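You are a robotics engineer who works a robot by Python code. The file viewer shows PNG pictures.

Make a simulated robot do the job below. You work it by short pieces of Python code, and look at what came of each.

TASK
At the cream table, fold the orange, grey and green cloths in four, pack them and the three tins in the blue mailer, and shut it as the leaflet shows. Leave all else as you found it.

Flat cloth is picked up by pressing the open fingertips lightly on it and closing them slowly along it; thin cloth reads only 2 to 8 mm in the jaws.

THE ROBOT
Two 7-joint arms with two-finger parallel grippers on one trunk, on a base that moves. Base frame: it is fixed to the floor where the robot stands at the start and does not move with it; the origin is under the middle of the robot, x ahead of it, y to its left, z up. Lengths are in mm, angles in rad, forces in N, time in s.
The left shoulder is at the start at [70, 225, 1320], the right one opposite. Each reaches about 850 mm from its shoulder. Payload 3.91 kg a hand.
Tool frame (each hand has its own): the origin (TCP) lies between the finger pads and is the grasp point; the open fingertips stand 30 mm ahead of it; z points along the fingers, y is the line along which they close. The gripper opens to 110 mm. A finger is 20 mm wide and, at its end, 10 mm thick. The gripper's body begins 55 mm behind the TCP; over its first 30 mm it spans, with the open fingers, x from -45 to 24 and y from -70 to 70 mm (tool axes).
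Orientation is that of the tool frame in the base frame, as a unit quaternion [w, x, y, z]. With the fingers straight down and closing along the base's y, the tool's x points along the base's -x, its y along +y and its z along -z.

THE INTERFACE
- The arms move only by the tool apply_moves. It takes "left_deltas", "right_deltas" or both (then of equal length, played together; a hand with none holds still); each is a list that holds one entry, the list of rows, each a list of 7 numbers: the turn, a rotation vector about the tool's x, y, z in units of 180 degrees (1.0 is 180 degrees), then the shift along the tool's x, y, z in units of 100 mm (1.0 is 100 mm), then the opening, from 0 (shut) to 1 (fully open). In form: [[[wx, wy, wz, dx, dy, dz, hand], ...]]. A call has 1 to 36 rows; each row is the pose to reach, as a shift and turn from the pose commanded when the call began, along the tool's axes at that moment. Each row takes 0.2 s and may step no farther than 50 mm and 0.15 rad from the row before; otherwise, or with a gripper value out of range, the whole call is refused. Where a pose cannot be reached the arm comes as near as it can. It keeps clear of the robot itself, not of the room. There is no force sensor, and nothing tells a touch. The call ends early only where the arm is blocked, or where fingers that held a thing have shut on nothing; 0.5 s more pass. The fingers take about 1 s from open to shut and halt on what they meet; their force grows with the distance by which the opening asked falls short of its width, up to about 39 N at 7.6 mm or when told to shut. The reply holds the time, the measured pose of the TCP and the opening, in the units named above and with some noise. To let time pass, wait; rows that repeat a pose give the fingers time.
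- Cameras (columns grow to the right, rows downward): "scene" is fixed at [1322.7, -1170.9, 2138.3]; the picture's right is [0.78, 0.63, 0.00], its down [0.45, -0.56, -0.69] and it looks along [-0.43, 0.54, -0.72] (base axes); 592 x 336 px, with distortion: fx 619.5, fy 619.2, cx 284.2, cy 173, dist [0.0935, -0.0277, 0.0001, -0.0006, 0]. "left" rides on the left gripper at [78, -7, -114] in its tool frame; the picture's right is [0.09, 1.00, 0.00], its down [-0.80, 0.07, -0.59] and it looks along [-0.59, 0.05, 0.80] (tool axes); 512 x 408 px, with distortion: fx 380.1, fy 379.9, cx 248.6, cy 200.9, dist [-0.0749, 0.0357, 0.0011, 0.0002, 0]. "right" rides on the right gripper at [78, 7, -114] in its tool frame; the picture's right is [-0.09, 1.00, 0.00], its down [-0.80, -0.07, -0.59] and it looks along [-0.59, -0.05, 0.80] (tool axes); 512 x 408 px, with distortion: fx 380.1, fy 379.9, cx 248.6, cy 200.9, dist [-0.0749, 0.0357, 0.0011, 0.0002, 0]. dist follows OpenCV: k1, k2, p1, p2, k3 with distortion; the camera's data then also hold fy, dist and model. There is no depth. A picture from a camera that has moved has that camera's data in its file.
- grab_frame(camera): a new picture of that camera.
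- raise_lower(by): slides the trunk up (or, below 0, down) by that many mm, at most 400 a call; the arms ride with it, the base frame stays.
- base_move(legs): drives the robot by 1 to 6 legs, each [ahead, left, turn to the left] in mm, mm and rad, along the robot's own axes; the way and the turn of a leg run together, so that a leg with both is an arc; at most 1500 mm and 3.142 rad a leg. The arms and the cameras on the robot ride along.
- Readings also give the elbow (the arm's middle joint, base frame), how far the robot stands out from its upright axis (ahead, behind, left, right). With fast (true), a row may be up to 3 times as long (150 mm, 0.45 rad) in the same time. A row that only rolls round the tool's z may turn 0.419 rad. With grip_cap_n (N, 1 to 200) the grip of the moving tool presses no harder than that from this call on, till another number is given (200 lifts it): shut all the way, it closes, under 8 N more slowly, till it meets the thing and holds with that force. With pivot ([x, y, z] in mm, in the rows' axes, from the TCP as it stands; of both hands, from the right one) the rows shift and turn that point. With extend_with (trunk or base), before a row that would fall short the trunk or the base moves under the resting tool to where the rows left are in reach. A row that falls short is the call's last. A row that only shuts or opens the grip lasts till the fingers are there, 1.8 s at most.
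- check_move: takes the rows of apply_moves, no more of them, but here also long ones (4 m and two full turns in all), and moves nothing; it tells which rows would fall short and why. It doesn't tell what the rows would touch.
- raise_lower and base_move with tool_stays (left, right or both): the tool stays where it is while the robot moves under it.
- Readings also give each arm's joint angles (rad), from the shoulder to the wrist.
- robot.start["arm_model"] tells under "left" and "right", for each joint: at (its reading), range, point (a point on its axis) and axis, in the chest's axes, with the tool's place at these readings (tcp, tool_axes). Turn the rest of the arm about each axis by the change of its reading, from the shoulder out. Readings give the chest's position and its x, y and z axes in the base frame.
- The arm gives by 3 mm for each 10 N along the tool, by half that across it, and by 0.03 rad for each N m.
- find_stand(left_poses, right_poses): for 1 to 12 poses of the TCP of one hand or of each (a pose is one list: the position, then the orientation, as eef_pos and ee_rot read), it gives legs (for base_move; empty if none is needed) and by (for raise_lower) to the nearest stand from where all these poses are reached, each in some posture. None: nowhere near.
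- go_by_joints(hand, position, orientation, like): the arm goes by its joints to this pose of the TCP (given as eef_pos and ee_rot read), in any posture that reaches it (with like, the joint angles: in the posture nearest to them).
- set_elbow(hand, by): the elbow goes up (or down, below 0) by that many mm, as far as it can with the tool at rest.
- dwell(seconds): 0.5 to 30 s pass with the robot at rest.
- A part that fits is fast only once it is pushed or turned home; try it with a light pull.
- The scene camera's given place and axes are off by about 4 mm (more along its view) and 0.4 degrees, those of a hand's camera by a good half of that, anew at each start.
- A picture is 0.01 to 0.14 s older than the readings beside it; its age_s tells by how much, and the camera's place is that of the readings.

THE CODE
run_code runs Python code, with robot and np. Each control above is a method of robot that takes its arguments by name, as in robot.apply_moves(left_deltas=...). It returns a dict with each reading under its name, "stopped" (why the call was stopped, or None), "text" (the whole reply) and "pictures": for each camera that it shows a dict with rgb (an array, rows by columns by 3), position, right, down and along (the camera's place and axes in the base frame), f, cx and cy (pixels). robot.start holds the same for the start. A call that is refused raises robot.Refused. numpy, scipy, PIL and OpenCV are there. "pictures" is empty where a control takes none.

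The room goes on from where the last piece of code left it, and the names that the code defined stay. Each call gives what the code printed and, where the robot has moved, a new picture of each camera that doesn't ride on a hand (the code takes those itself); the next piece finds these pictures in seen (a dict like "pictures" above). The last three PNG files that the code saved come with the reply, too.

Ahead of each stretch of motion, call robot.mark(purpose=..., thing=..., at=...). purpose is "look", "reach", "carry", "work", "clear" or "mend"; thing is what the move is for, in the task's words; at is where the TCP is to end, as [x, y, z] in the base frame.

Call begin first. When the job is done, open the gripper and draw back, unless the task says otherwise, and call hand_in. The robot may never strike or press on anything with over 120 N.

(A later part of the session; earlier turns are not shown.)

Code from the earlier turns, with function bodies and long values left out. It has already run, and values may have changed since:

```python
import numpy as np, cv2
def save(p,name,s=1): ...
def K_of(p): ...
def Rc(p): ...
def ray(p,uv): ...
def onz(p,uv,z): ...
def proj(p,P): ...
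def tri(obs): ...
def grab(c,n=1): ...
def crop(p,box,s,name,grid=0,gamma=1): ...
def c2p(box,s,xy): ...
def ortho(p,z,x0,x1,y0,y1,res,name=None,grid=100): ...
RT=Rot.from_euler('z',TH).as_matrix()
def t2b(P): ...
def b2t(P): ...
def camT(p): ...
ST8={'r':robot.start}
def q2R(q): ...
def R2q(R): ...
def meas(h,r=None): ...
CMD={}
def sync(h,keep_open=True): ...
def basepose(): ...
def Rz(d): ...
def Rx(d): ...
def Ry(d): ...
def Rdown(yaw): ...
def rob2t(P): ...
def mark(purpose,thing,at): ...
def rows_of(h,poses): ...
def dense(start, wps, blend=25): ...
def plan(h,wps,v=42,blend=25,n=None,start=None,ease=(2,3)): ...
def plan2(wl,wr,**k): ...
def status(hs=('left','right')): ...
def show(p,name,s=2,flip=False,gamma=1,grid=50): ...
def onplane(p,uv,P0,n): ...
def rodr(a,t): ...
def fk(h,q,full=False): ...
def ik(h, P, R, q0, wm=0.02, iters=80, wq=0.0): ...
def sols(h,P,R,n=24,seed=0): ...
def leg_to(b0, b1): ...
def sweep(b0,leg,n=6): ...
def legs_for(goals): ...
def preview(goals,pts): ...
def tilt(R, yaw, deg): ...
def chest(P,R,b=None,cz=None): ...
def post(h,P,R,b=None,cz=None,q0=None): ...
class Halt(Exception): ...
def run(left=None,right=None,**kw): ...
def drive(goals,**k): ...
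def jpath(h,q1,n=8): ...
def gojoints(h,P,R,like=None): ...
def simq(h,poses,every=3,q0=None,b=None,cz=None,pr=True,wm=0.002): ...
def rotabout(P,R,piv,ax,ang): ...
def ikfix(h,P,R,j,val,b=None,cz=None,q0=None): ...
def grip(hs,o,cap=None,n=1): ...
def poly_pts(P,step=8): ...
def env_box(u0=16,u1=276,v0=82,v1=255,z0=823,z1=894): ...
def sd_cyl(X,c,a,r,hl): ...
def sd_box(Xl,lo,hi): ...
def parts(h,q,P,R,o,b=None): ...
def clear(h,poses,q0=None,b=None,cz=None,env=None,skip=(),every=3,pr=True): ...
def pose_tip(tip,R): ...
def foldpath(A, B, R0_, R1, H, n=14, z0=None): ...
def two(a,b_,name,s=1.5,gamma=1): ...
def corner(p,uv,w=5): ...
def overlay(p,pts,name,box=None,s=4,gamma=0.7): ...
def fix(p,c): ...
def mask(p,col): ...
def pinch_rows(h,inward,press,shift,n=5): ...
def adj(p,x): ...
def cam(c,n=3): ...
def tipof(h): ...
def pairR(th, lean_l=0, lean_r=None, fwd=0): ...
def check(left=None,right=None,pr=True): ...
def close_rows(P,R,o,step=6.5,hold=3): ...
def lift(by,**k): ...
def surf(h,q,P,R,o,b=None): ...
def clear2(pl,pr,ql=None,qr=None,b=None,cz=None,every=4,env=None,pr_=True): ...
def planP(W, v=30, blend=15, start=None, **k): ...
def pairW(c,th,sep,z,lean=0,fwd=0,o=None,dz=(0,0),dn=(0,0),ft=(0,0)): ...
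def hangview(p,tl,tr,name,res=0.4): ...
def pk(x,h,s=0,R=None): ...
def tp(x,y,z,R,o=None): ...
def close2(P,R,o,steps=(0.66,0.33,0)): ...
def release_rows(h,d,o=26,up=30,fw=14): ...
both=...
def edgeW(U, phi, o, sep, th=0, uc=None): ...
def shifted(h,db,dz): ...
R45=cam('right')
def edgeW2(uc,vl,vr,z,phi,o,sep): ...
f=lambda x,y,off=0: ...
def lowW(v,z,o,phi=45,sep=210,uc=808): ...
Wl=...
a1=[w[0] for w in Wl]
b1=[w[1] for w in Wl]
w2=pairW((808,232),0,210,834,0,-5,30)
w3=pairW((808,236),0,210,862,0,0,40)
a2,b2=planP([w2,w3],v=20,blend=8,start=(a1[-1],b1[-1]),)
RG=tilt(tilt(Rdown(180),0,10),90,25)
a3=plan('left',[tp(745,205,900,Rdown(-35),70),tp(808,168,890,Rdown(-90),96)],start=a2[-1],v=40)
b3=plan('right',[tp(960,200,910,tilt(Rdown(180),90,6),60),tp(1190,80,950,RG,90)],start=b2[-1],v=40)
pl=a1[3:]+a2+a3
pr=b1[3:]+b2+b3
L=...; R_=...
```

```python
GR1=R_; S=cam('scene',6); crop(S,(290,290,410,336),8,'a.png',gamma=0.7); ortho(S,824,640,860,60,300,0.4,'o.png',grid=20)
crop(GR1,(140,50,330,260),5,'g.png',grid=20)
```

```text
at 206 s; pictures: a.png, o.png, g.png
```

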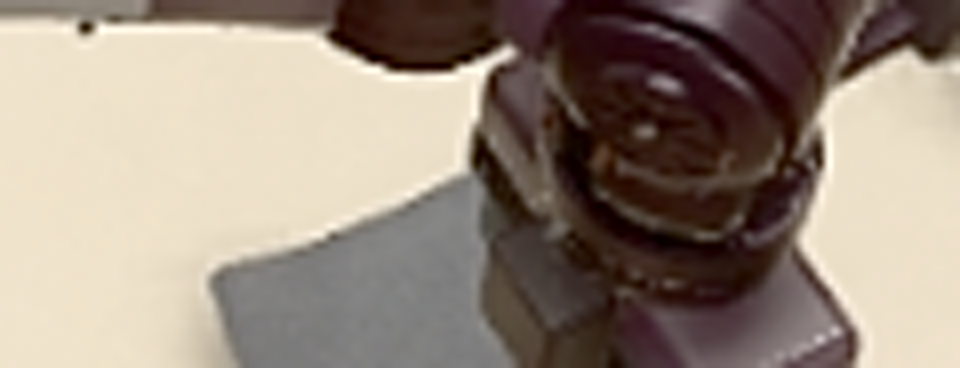

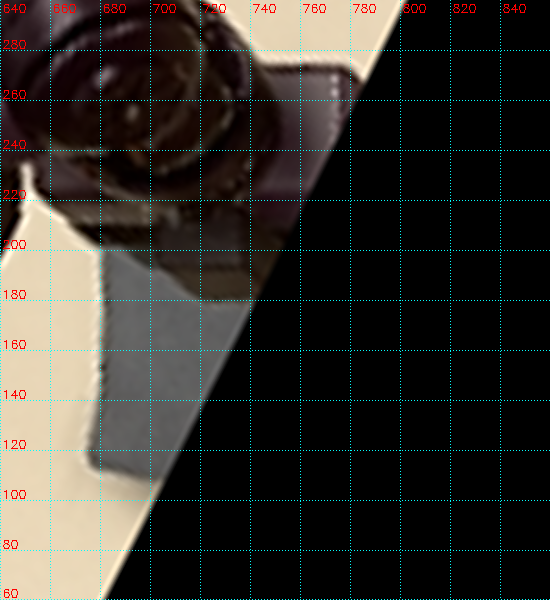

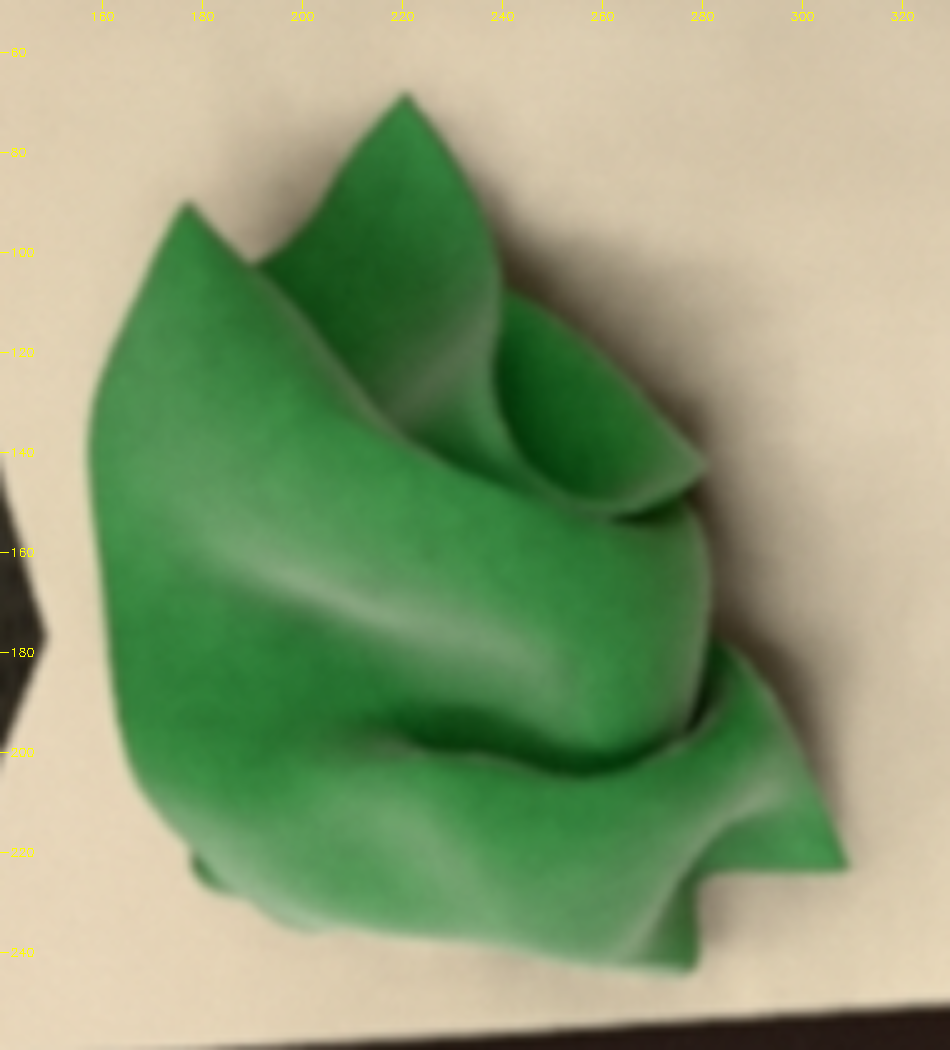

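```python
a1=plan('left',[tp(809,168,830,Rdown(-90),96),tp(809,168,821,Rdown(-90),96)],v=24,blend=2)
a2=plan('left',[tp(795,158,821,Rdown(-45),96),tp(780,146,821,Rdown(0),96),tp(780,106,821,Rdown(0),96)],v=34,blend=12,start=a1[-1])
pl=a1+a2; print(len(a1),len(a2))
mark('work','grey cloth',pl[-1][0])
clear('left',pl,every=5)
if check(pl):
    run(pl)
    L=cam('left'); show(L,'l.png',2,gamma=0.8); ortho(L,823,660,900,-60,280,0.4,'o.png',grid=20)
```

```text
5 17
   0 [808. 168. 911.] [ 0.4  -0.15 -0.42  1.08 -0.53 -1.5  -2.18] e 0.0 m 0.25
   5 [808. 167. 851.] [ 0.47 -0.13 -0.52  0.84 -0.45 -1.29 -2.15] e 0.0 m 0.27
   10 [798. 160. 851.] [ 0.38 -0.14 -0.48  0.94 -0.25 -1.34 -1.83] e 0.0 m 0.26
   15 [788. 152. 851.] [ 0.3  -0.15 -0.45  1.02 -0.01 -1.37 -1.51] e 0.0 m 0.25
   20 [780. 115. 851.] [ 0.16 -0.12 -0.49  1.2   0.18 -1.41 -1.26] e 0.0 m 0.28
   21 [780. 106. 851.] [ 0.14 -0.11 -0.5   1.24  0.18 -1.41 -1.25] e 0.0 m 0.29
left rows 22 clear {'box': (397.8, 'elbow', 3), 'lid': (369.2, 'cam', 18), 'leaf': (143.1, 'cam', 5)} min margin 0.24 max err 0.0 j6min -1.5
every row is in reach
left pos [779.8  105.68 852.1 ] err [-0.2  -0.32  1.1 ] rot err [ 0.1  0.1 -0.1] open 95.4 elbow [ 617.68 -210.83 1115.  ] q [0.129, -0.089, -0.494, 1.269, 0.117, -1.421, -1.194]
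t 211.0 base [ 808.25 -333.7 ] 90.77 chest z 1408.3 stopped None
at 211 s; pictures: scene, l.png, o.png
```

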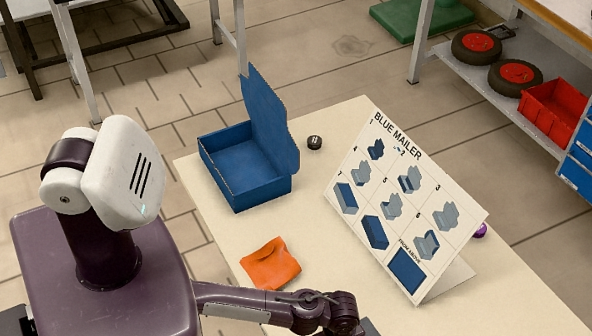

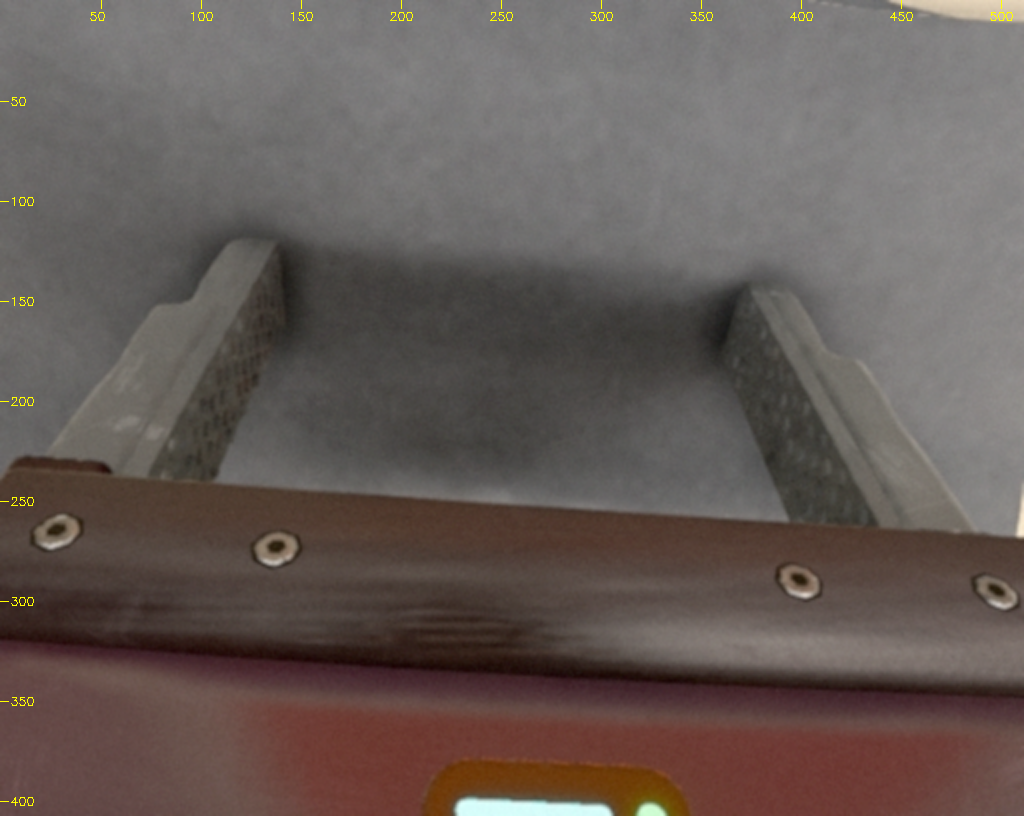

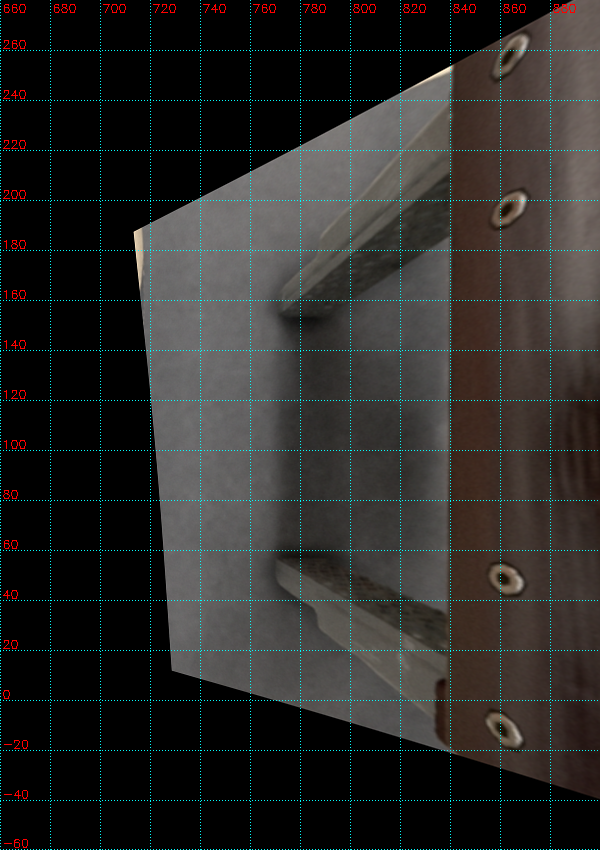

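```python
def low1(u,v,z,o,phi=45,yaw=0):
    c=np.array([v,z])+o/2*np.array([np.cos(np.radians(phi)),np.sin(np.radians(phi))])
    return tp(u,c[0],c[1],tilt(Rdown(yaw),90,phi),o)
pl=plan('left',[tp(780,104,850,Rdown(0),96),tp(779,20,875,tilt(Rdown(0),90,25),96),low1(779,-38,812,90)],v=38,blend=14)
mark('reach','grey cloth',pl[-1][0])
clear('left',pl,every=4)
if check(pl):
    run(pl)
    L=cam('left'); show(L,'l.png',2,gamma=0.8); ortho(L,823,660,900,-60,280,0.4,'o.png',grid=20)
```

```text
0 [780. 105. 865.] [ 0.13 -0.09 -0.51  1.3   0.12 -1.46 -1.18] e 0.0 m 0.31
   4 [779.   8. 900.] [ 0.12  0.43 -1.27  1.8   0.6  -1.24 -0.87] e 0.0 m 0.71
   8 [779. -27. 865.] [ 0.3   0.36 -1.85  1.56  1.24 -0.97 -0.87] e 0.0 m 0.23
left rows 9 clear {'box': (339.2, 'elbow', 6), 'lid': (381.8, 'cam', 0), 'leaf': (187.9, 'f+', 0)} min margin 0.23 max err 0.0 j6min -1.47
every row is in reach
left pos [778.21 -27.64 865.9 ] err [-0.79 -0.24  0.87] rot err [-0.2  0.   0. ] open 90.5 elbow [ 488.55 -216.34 1128.  ] q [0.192, 0.38, -1.712, 1.581, 1.213, -0.88, -0.962]
t 213.2 base [ 808.16 -333.74] 90.77 chest z 1408.8 stopped None
at 213 s; pictures: scene, l.png, o.png
```

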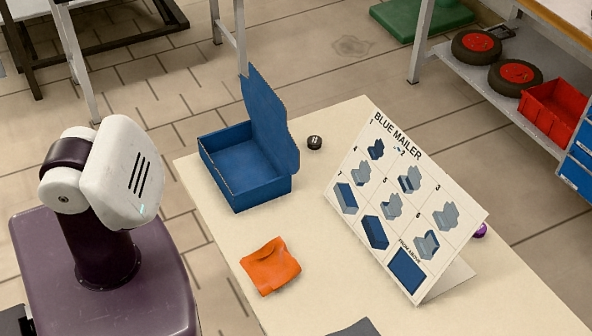

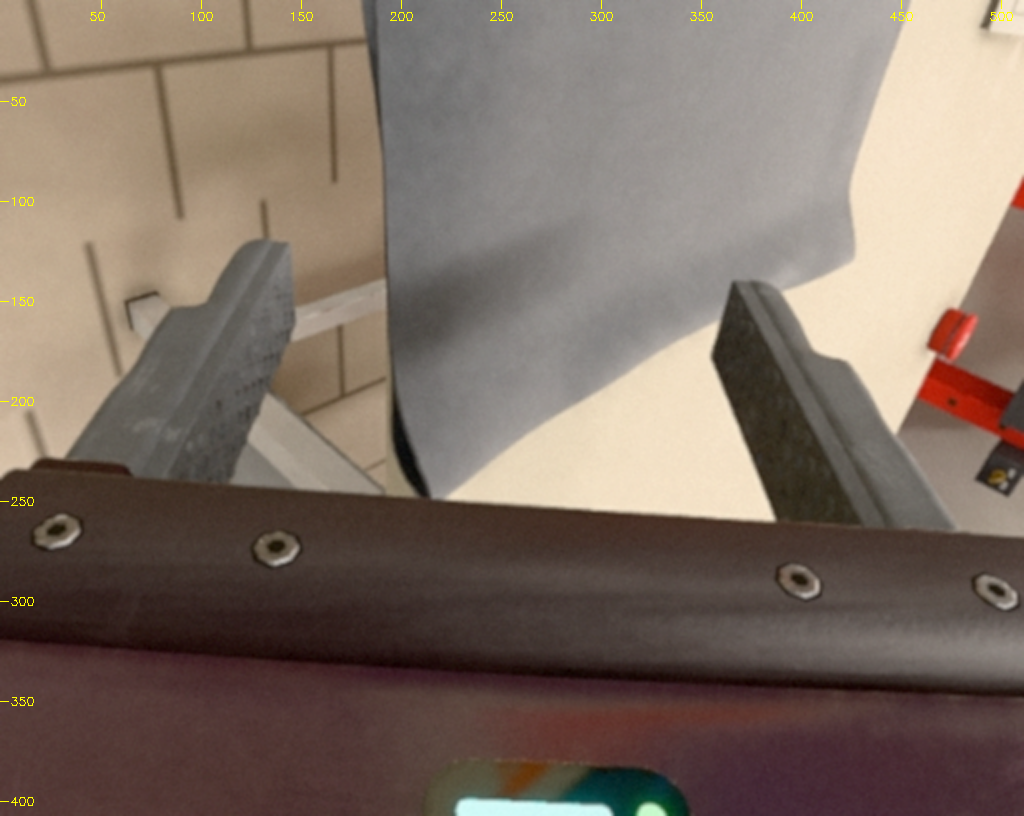

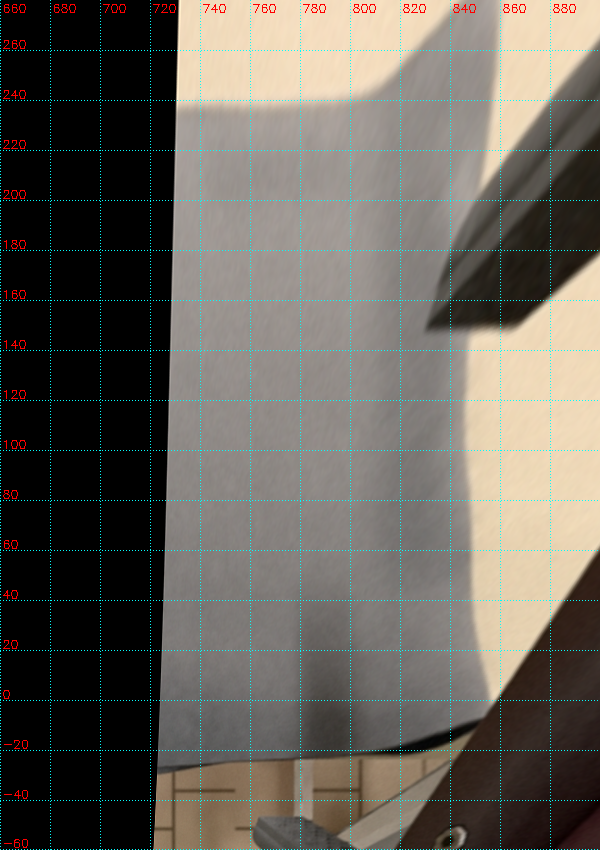

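```python
pl=[low1(779,-28,798,84),low1(779,-15,787,76),low1(779,-6,782,72),low1(779,-5,794,62),low1(779,-5,806,48),low1(779,-5,816,34),low1(779,-4,823,18),low1(779,-2,828,0)]
mark('reach','grey cloth',pl[-1][0])
clear('left',pl,every=2)
if check(pl):
    run(pl)
    L=cam('left'); show(L,'l.png',2,gamma=0.8); ortho(L,823,660,900,-60,280,0.4,'o.png',grid=20)
```

```text
0 [779. -20. 849.] [ 0.19  0.35 -1.69  1.5   1.13 -0.86 -0.89] e 0.0 m 0.34
   2 [779.  -2. 829.] [ 0.19  0.33 -1.64  1.41  1.01 -0.82 -0.8 ] e 0.0 m 0.45
   4 [779.  -9. 844.] [ 0.19  0.35 -1.66  1.48  1.08 -0.85 -0.87] e 0.0 m 0.39
   6 [779. -19. 851.] [ 0.17  0.36 -1.67  1.51  1.13 -0.85 -0.91] e 0.0 m 0.34
   7 [779. -23. 849.] [ 0.16  0.35 -1.67  1.5   1.14 -0.84 -0.92] e 0.0 m 0.33
left rows 8 clear {'box': (356.6, 'elbow', 4), 'lid': (428.1, 'elbow', 3), 'leaf': (299.0, 'f+', 2)} min margin 0.33 max err 0.0 j6min -0.86
every row is in reach
left pos [778.32 -23.75 850.9 ] err [-0.68 -0.53  1.69] rot err [0.1 0.  0.1] open 2.6 elbow [ 492.61 -215.61 1127.  ] q [0.192, 0.368, -1.707, 1.518, 1.159, -0.86, -0.894]
t 215.1 base [ 808.25 -333.7 ] 90.77 chest z 1408.7 stopped None
at 215 s; pictures: scene, l.png, o.png
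```

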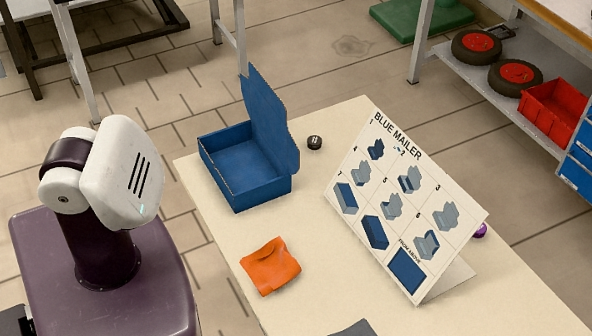

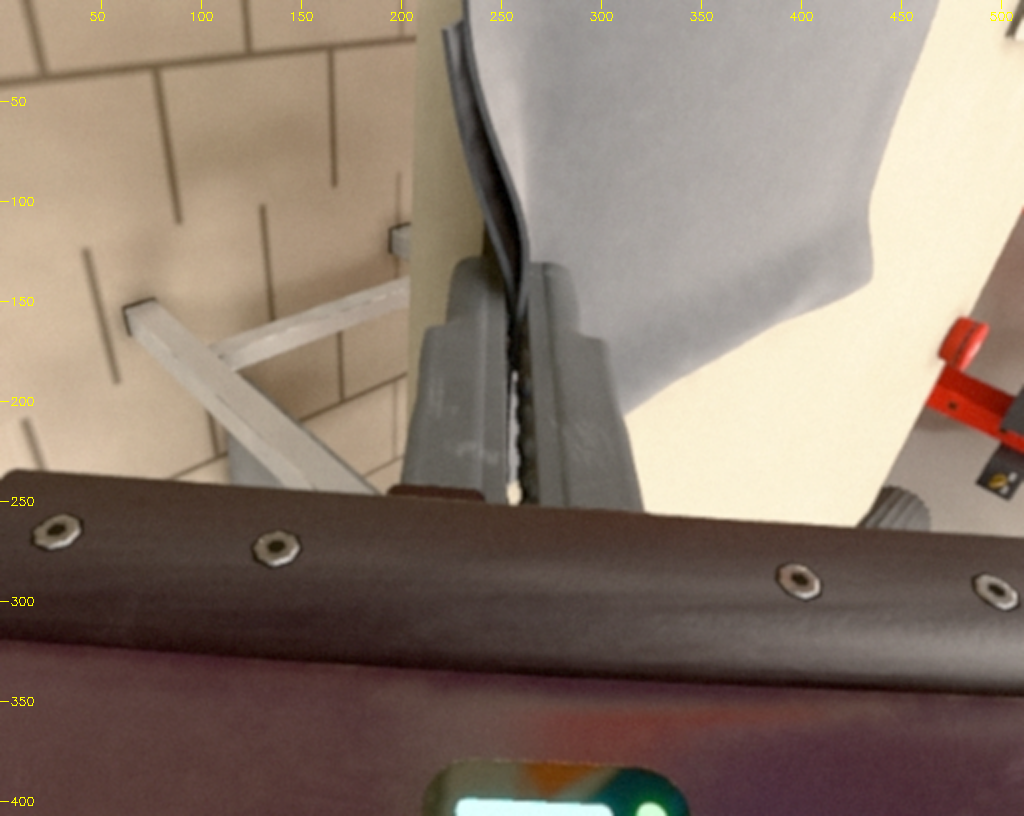

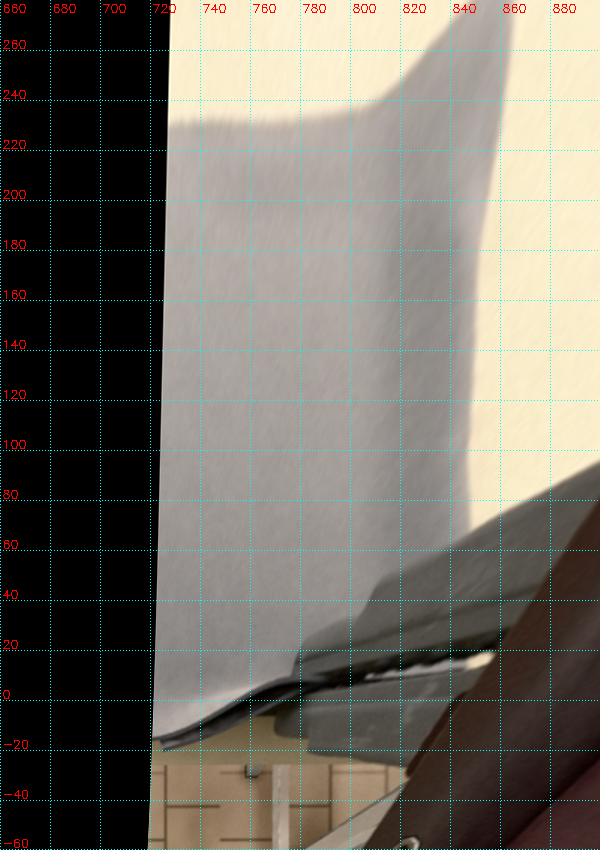

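```python
T0=lambda fwd,yaw=0: tilt(Rdown(yaw),90,fwd)
pl=plan('left',[tp(779,28,878,T0(35),0),tp(779,100,930,T0(12),0),tp(779,165,892,T0(-3),0),tp(779,196,858,T0(-10),0)],v=32,blend=25)
mark('work','grey cloth',pl[-1][0])
clear('left',pl,every=3)
if check(pl):
    run(pl)
    L=cam('left'); show(L,'l.png',2,gamma=0.7); ortho(L,823,660,900,40,300,0.4,'o.png',grid=20)
```

```text
Traceback (most recent call last):
  File "code103", line 3, in <module>
    mark('work','grey cloth',pl[-1][0])
    ~~~~^^^^^^^^^^^^^^^^^^^^^^^^^^^^^^^
  File "code6", line 22, in mark
    def mark(purpose,thing,at): robot.mark(purpose=purpose,thing=thing,at=[round(float(x),1) for x in t2b(at)])
                                                                                                      ~~~^^^^
  File "code5", line 6, in t2b
    def t2b(P): return np.array(P,float)@RT.T+T0
                       ~~~~~~~~~~~~~~~~~~~~~~^~~
TypeError: unsupported operand type(s) for +: 'float' and 'function'
at 215 s; pictures: none, as the robot has not moved
```

```python
TF=lambda fwd,yaw=0: tilt(Rdown(yaw),90,fwd)
T0=np.array(ST8['r']['left_eef_pos'])-RT@np.array([778.32,-23.75,850.9]); print(T0)
import linecache; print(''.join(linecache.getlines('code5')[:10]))
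status()
```

```text
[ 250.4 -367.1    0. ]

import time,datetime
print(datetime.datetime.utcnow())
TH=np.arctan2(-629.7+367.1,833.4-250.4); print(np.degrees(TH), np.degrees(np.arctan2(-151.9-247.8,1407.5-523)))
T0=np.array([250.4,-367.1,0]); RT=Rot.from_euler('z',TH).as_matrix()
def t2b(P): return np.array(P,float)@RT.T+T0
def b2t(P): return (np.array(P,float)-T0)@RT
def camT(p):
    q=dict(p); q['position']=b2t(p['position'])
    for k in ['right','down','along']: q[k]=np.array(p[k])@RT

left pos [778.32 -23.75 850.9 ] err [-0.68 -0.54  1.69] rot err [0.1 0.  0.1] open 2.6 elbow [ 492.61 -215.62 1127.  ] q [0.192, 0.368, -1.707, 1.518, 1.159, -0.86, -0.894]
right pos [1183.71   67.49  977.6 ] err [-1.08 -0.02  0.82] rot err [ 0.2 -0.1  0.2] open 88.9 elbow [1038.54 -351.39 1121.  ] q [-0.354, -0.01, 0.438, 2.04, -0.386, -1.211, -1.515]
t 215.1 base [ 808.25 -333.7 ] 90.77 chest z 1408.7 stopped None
at 215 s; pictures: none, as the robot has not moved
```

```python
T0=np.array([250.4,-367.1,0])
pl=plan('left',[tp(779,28,878,TF(35),0),tp(779,100,930,TF(12),0),tp(779,165,892,TF(-3),0),tp(779,196,858,TF(-10),0)],v=32,blend=25)
mark('work','grey cloth',pl[-1][0])
clear('left',pl,every=3)
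if check(pl):
    run(pl)
    L=cam('left'); show(L,'l.png',2,gamma=0.7); ortho(L,823,660,900,40,300,0.4,'o.png',grid=20)
```

```text
0 [779. -17. 859.] [ 0.2   0.38 -1.68  1.56  1.11 -0.91 -0.91] e 0.0 m 0.35
   3 [779.  38. 921.] [ 0.16  0.42 -1.23  1.81  0.58 -1.26 -0.88] e 0.0 m 0.7
   6 [779. 109. 951.] [ 0.1   0.04 -0.63  1.63  0.17 -1.57 -1.12] e 0.0 m 0.43
   9 [779. 183. 906.] [ 0.43 -0.21 -0.34  0.99  0.07 -1.57 -1.25] e 0.0 m 0.19
   11 [779. 201. 888.] [ 0.59 -0.26 -0.26  0.69  0.04 -1.49 -1.26] e 0.0 m 0.14
left rows 12 clear {'box': (341.7, 'elbow', 2), 'lid': (355.5, 'cam', 11), 'leaf': (133.4, 'body', 11)} min margin 0.14 max err 0.0 j6min -1.6
every row is in reach
left pos [777.34 200.98 887.9 ] err [-1.66 -0.23  0.36] rot err [-0.   0.3 -0. ] open 2.6 elbow [ 642.71  -78.91 1182.  ] q [0.627, -0.188, -0.248, 0.672, -0.489, -1.478, -0.782]
t 220.1 base [ 808.25 -333.7 ] 90.77 chest z 1408.6 stopped None
at 220 s; pictures: scene, l.png, o.png
```

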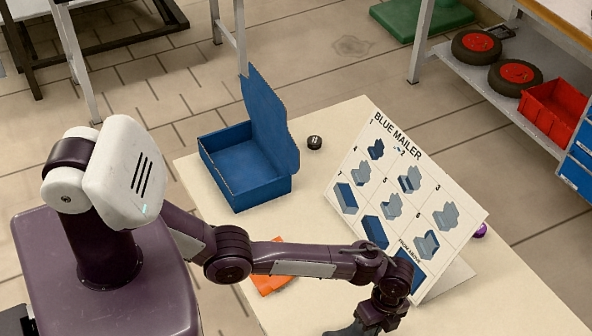

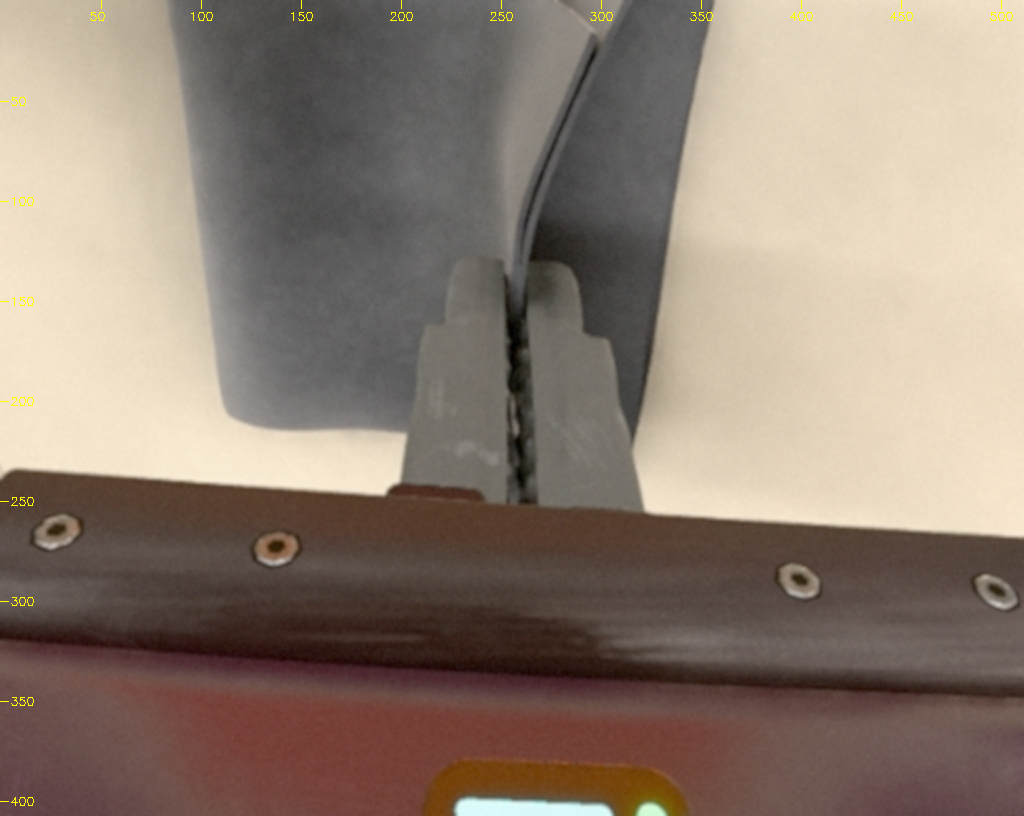

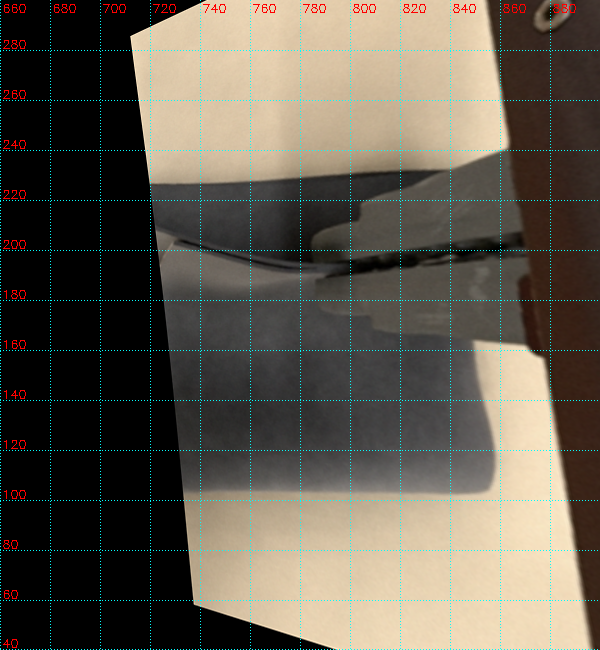

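```python
a1=[tp(779,198,849,TF(-8),0),tp(779,200,840,TF(-6),0),tp(779,200,835,TF(-6),0),tp(779,200,835,TF(-6),28)]
a2=plan('left',[tp(779,230,837,TF(0),30),tp(775,232,875,TF(4),44),tp(745,110,935,TF(15),80)],v=36,blend=10,start=a1[-1])
clear('left',a1+a2,every=3)
mark('work','grey cloth',a1[-1][0])
if check(a1+a2):
    run(a1); mark('clear','grey cloth',a2[-1][0]); run(a2)
    L=cam('left'); show(L,'l.png',2,gamma=0.7); ortho(L,826,660,900,40,300,0.4,'o.png',grid=20)
```

```text
0 [779. 202. 879.] [ 0.64 -0.19 -0.3   0.62 -0.46 -1.4  -0.79] e 0.0 m 0.21
   3 [779. 203. 865.] [ 0.64 -0.18 -0.34  0.59 -0.43 -1.33 -0.79] e 0.0 m 0.22
   6 [772. 217. 911.] [ 0.49 -0.08 -0.42  1.   -0.48 -1.38 -0.69] e 0.0 m 0.32
   9 [751. 129. 952.] [ 0.13  0.09 -0.47  1.63 -0.54 -1.5  -0.57] e 0.0 m 0.49
   11 [745. 102. 964.] [ 0.05  0.15 -0.5   1.77 -0.53 -1.51 -0.53] e 0.0 m 0.5
left rows 12 clear {'box': (378.4, 'elbow', 7), 'lid': (347.9, 'cam', 7), 'leaf': (98.5, 'f+', 5)} min margin 0.21 max err 0.0 j6min -1.51
every row is in reach
left pos [777.15 202.87 865.1 ] err [-1.85 -0.27  0.26] rot err [-0.1 -0.1 -0. ] open 27.8 elbow [ 636.74  -82.69 1178.  ] q [0.607, -0.164, -0.325, 0.656, -0.454, -1.354, -0.782]
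t 221.3 base [ 808.25 -333.7 ] 90.77 chest z 1408.6 stopped None
left pos [743.23 102.37 964.4 ] err [-1.77  0.13  0.42] rot err [ 0.1 -0.2 -0. ] open 80.1 elbow [ 544.92 -239.21 1112.  ] q [0.035, 0.154, -0.473, 1.792, -0.538, -1.504, -0.543]
t 223.9 base [ 808.25 -333.7 ] 90.77 chest z 1408.6 stopped None
at 224 s; pictures: scene, l.png, o.png
```

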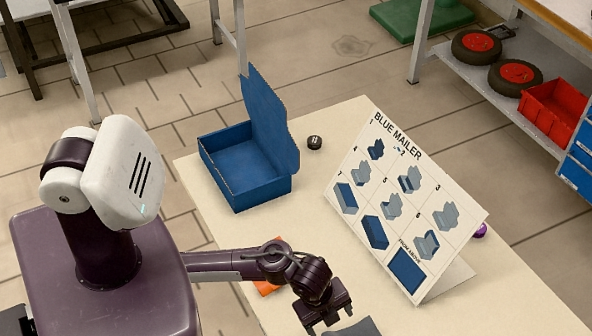

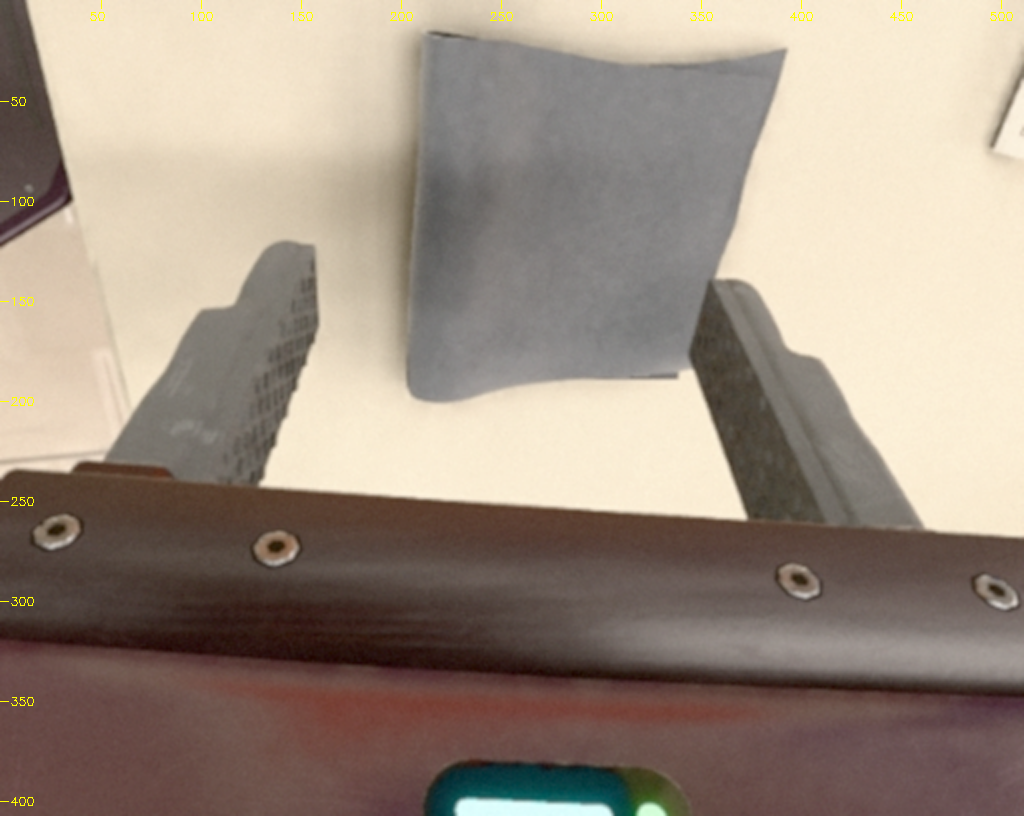

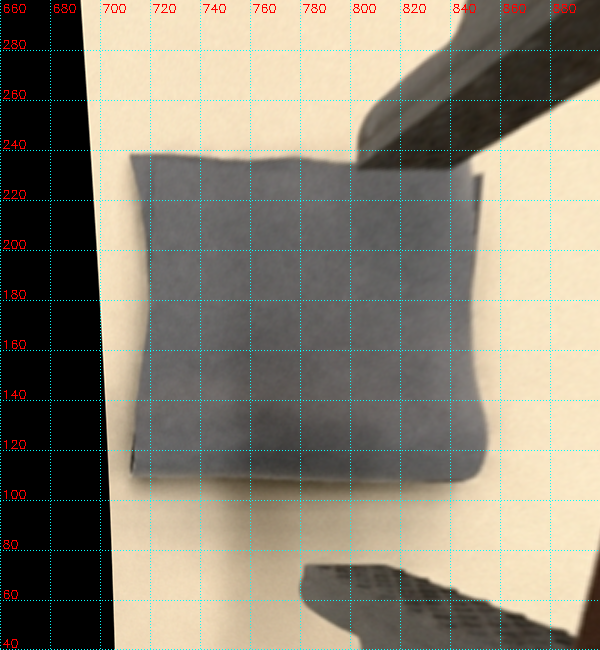

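```python
GREY_L=L
GR2=cam('right',5)
crop(R45,(130,0,350,70),4,'a.png',grid=20)
print('C',tri([(R45,(332,13.5)),(GR1,(309.5,224))]))
print('lobe',tri([(R45,(283,52)),(GR1,(279,244))]))
print(GR1['position'],GR2['position'])
for nme,uv in (('A',(177,89.5)),('B',(220.5,67.5)),('E',(281.5,143))):
    print(nme,[np.round(onz(GR1,uv,z)) for z in (822,840,860,880)])
```

```text
C (array([1080.74,   94.82,  826.75]), array([0.1, 0.1]))
lobe (array([1060.93,  119.8 ,  835.15]), array([0.3, 0.3]))
[1241.37    8.17 1088.19] [1240.92    8.19 1088.39]
A [array([1189.,  211.,  822.]), array([1193.,  197.,  840.]), array([1197.,  182.,  860.]), array([1201.,  167.,  880.])]
B [array([1206.,  166.,  822.]), array([1208.,  155.,  840.]), array([1211.,  144.,  860.]), array([1214.,  132.,  880.])]
E [array([1148.,  118.,  822.]), array([1154.,  111.,  840.]), array([1161.,  103.,  860.]), array([1168.,   94.,  880.])]
at 224 s; pictures: a.png
```

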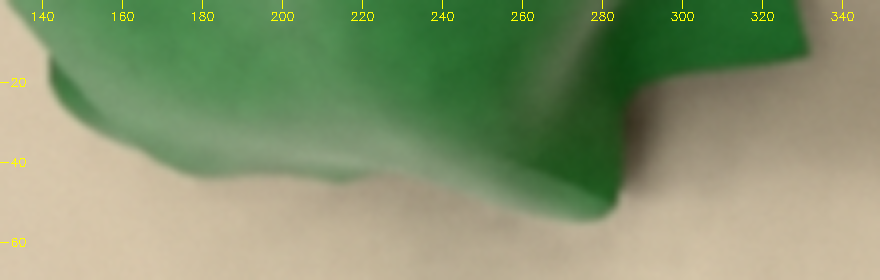

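```python
def TD(d,phi,h): # fingers lean by phi toward direction d, closing in that vertical plane, camera outward
    return tilt(Rdown(d-90 if h=='left' else d+90),d,phi)
for bu in (1060,1100,1140):
    b=(bu,-334,90.5); du=bu-808.25
    print('== base',bu)
    pl=[shifted('left',(du,0),0)]; pr=[CMD['right']]
    ql,qr=clear2(pl*3,pr*3,b=b,pr_=False)
    for d,phi in ((135,50),(120,50),(135,35),(120,35)):
        Pq,Rq,_=tp(1185,172,868,TD(d,phi,'right'))
        o=simq('right',plan('right',[(Pq,Rq,50)]),q0=qr,b=b,pr=False)[-1]; print('  A',d,phi,o[0],round(o[1],1),round(o[2],2))
    for d,phi in ((100,45),):
        Pq,Rq,_=tp(1085,0,828,TD(d,phi,'left'))
        o=simq('left',plan('left',[(Pq,Rq,50)],start=pl[0]),q0=ql,b=b,pr=False)[-1]; print('  C',d,phi,o[0],round(o[1],1),round(o[2],2))
```

```text
== base 1060
left rows 3 clear {'box': (566.7, 'elbow', 0), 'lid': (597.3, 'cam', 2), 'leaf': (336.5, 'f+', 2)} min margin 0.5 max err 0.0 j6min -1.51
right rows 3 clear {'box': (849.8, 'j6', 2), 'lid': (810.8, 'j6', 0), 'leaf': (511.0, 'body', 2)} min margin 0.5 max err 0.0 j6min -1.49
arm-arm (41.0, 'j6', 0) camera index -1.37 -1.17
  A 135 50 [-0.06  0.44 -0.28  1.47 -0.61 -0.24 -1.34] 0.0 0.85
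  A 120 50 [-0.12  0.5  -0.46  1.58 -0.22 -0.33 -1.17] 0.0 0.9
  A 135 35 [-0.03  0.15 -0.01  1.49 -0.81 -0.77 -1.52] 0.0 0.55
  A 120 35 [-0.11  0.2  -0.16  1.59 -0.48 -0.78 -1.39] 0.0 0.6
  C 100 45 [ 0.7   0.08 -2.21  1.43  0.45 -1.49  0.31] 0.0 0.35
== base 1100
left rows 3 clear {'box': (599.7, 'elbow', 0), 'lid': (635.6, 'elbow', 0), 'leaf': (366.9, 'f+', 0)} min margin 0.5 max err 0.0 j6min -1.51
right rows 3 clear {'box': (849.4, 'j6', 2), 'lid': (812.0, 'j6', 0), 'leaf': (511.0, 'body', 2)} min margin 0.45 max err 0.0 j6min -1.55
arm-arm (21.4, 'j6', 0) camera index -1.37 -1.23
  A 135 50 [ 0.01  0.49 -0.5   1.49 -0.46 -0.25 -1.23] 0.0 0.89
  A 120 50 [ 0.01  0.54 -0.71  1.57 -0.08 -0.37 -1.06] 0.0 0.94
  A 135 35 [-0.01  0.18 -0.17  1.49 -0.7  -0.76 -1.45] 0.0 0.59
  A 120 35 [-0.06  0.24 -0.34  1.58 -0.37 -0.79 -1.31] 0.0 0.64
  C 100 45 [ 0.75  0.17 -2.29  1.51  0.56 -1.48  0.28] 0.0 0.28
== base 1140
left rows 3 clear {'box': (633.5, 'elbow', 2), 'lid': (665.8, 'elbow', 0), 'leaf': (399.1, 'f+', 2)} min margin 0.5 max err 0.0 j6min -1.51
right rows 3 clear {'box': (849.4, 'j6', 0), 'lid': (813.2, 'j6', 0), 'leaf': (511.0, 'body', 2)} min margin 0.4 max err 0.0 j6min -1.61
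arm-arm (-4.6, 'wrist', 0) camera index -1.37 -1.29
  A 135 50 [ 0.1   0.51 -0.69  1.48 -0.34 -0.27 -1.15] 0.0 0.91
  A 120 50 [ 0.13  0.54 -0.92  1.55  0.04 -0.42 -0.98] 0.0 0.94
  A 135 35 [ 0.04  0.2  -0.33  1.48 -0.6  -0.75 -1.38] 0.0 0.61
  A 120 35 [ 0.01  0.26 -0.51  1.55 -0.27 -0.8  -1.23] 0.0 0.66
  C 100 45 [ 0.79  0.25 -2.37  1.58  0.71 -1.45  0.21] 0.0 0.19
at 224 s; pictures: none, as the robot has not moved
```

```python
print(legs_for([(1060,-334,90.5)]))
```

```text
[[-3.0883149552045674, -251.7267179467245, -0.004687499977406695]]
at 224 s; pictures: none, as the robot has not moved
```

```python
mark('reach','green cloth',CMD['left'][0]+[252,0,0])
drive([(1060,-334,90.5)],tool_stays='right')
GL1=cam('left',5); GR2=cam('right',5); two(GL1,GR2,'lr.png',gamma=0.8)
```

```text
left pos [997.95  99.09 964.5 ] err [0. 0. 0.] rot err [0. 0. 0.] open 80.1 elbow [ 796.84 -240.9  1112.  ] q [0.033, 0.155, -0.475, 1.794, -0.538, -1.504, -0.543]
right pos [1184.73   65.98  978.5 ] err [0. 0. 0.] rot err [0. 0. 0.] open 88.9 elbow [1443.2  -219.56 1159.  ] q [0.155, 0.614, -1.007, 2.018, 0.368, -1.504, -0.82]
t 229.6 base [1061.55 -340.14] 89.91 chest z 1408.6 stopped None
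at 230 s; pictures: scene, lr.png
```

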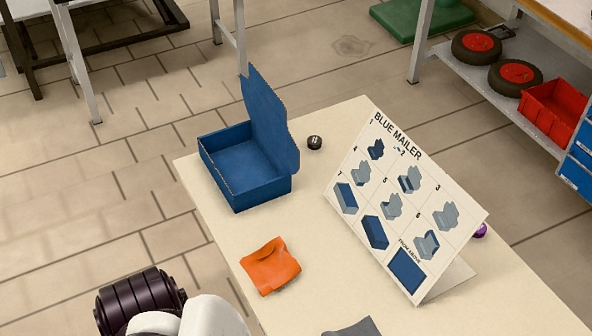

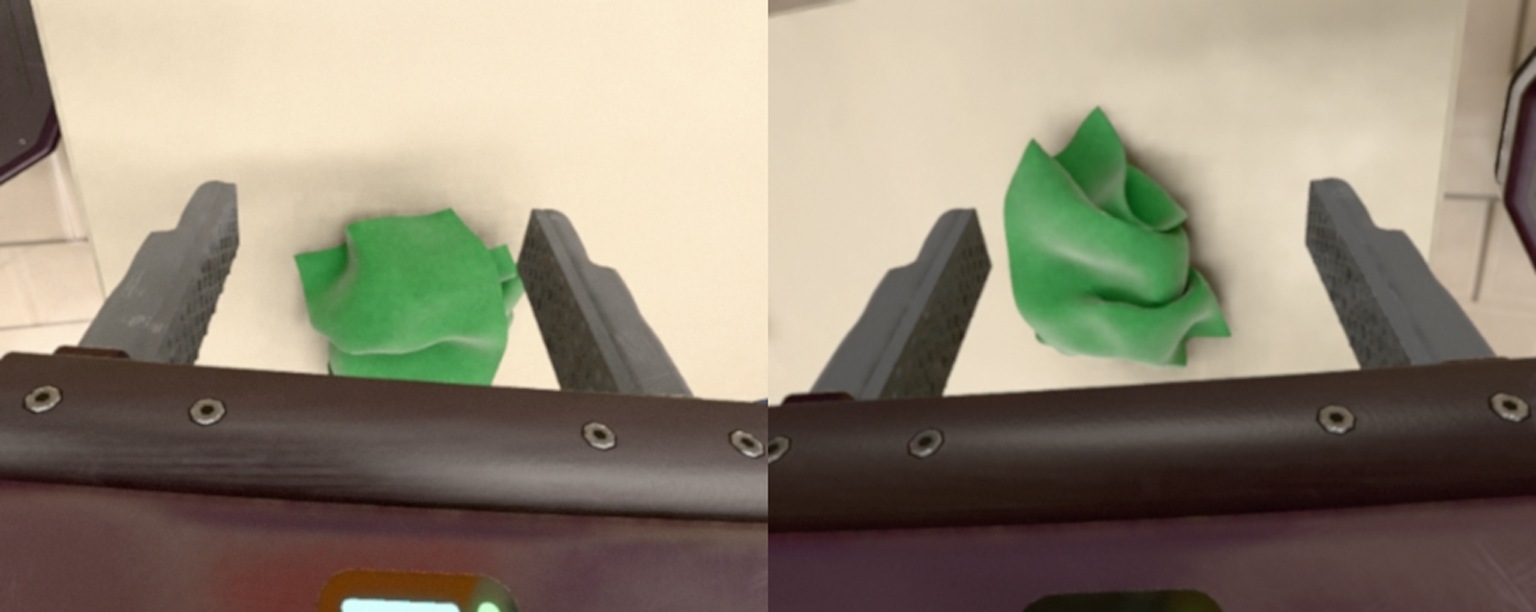

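```python
crop(GL1,(180,120,360,270),5,'a.png',grid=20,gamma=0.9)
print('C',tri([(GL1,(197,170)),(GR2,(307.5,223.5))]))
for nme,uv in (('D',(301,139)),('lobe',(233,149)),('x',(337,163))):
    print(nme,[np.round(onz(GL1,uv,z)) for z in (822,840,860,880)])
```

```text
C (array([1079.35,   98.14,  823.25]), array([1., 1.]))
D [array([1058.,  183.,  822.]), array([1048.,  174.,  840.]), array([1037.,  164.,  860.]), array([1026.,  154.,  880.])]
lobe [array([1064.,  127.,  822.]), array([1053.,  122.,  840.]), array([1042.,  117.,  860.]), array([1030.,  112.,  880.])]
x [array([1083.,  221.,  822.]), array([1072.,  209.,  840.]), array([1058.,  197.,  860.]), array([1045.,  184.,  880.])]
at 230 s; pictures: a.png
```

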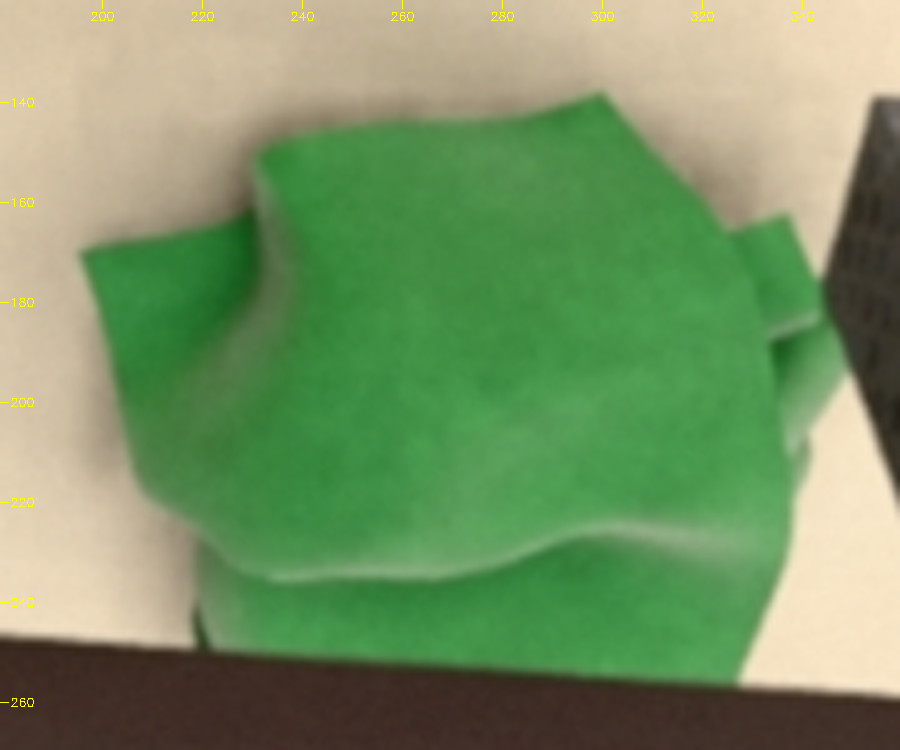

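```python
print('C edges',onz(GL1,(197,170),824),onz(GL1,(230,164),823),onz(GL1,(204,205),828))
RA=TD(130,50,'right')
pr=plan('right',[tp(1233,134,918,RA,50)],v=36)
pl=plan('left',[tp(1078,108,885,TF(4,8),10)],v=24,n=len(pr))
clear2(pl,pr,every=3)
mark('reach','green cloth',pr[-1][0])
if check(pl,pr):
    run(pl,pr)
    GL3=cam('left',5); GR3=cam('right',5); two(GL3,GR3,'lr.png',gamma=0.8)
```

```text
C edges [1079.16   98.99  824.  ] [1076.46  125.25  823.  ] [1110.98  104.17  828.  ]
   0 [1002.   99.  962.] [ 0.05  0.14 -0.48  1.76 -0.53 -1.51 -0.54] e 0.0 m 0.5
   3 [1030.  102.  944.] [ 0.11  0.07 -0.53  1.63 -0.48 -1.53 -0.51] e 0.0 m 0.47
   6 [1061.  104.  926.] [ 0.17 -0.01 -0.55  1.47 -0.43 -1.53 -0.48] e 0.0 m 0.39
   9 [1078.  106.  915.] [ 0.21 -0.06 -0.56  1.38 -0.4  -1.53 -0.46] e 0.0 m 0.34
left rows 10 clear {'box': (573.0, 'elbow', 0), 'lid': (602.1, 'cam', 0), 'leaf': (342.0, 'f+', 0)} min margin 0.34 max err 0.0 j6min -1.53
   0 [1188.   69.  976.] [ 0.09  0.6  -0.93  2.01  0.35 -1.43 -0.88] e 0.0 m 0.5
   3 [1210.   86.  962.] [-0.25  0.52 -0.46  2.02 -0.05 -1.   -1.06] e 0.0 m 0.49
   6 [1234.  105.  946.] [-0.29  0.59 -0.26  1.89 -0.43 -0.53 -1.05] e 0.0 m 0.63
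   9 [1248.  116.  937.] [-0.23  0.66 -0.24  1.75 -0.54 -0.25 -1.11] e 0.0 m 0.76
right rows 10 clear {'box': (857.2, 'j6', 0), 'lid': (821.4, 'j6', 0), 'leaf': (514.4, 'f-', 2)} min margin 0.48 max err 0.0 j6min -1.43
arm-arm (52.4, 'j6', 0) camera index -1.42 -1.11
every row is in reach
left pos [1078.28  106.54  914.3 ] err [ 0.28  0.63 -0.63] rot err [ 0.3  0.2 -0.2] open 9.4 elbow [ 861.88 -192.96 1119.  ] q [0.199, -0.054, -0.569, 1.396, -0.415, -1.525, -0.449]
right pos [1247.72  116.29  936.7 ] err [-0.05 -0.11 -0.58] rot err [-0.2 -0.1 -0.3] open 51.5 elbow [1476.51 -301.07 1180.  ] q [-0.222, 0.714, -0.3, 1.778, -0.487, -0.243, -1.068]
t 232.6 base [1061.51 -340.05] 89.91 chest z 1408.8 stopped None
at 233 s; pictures: scene, lr.png
```

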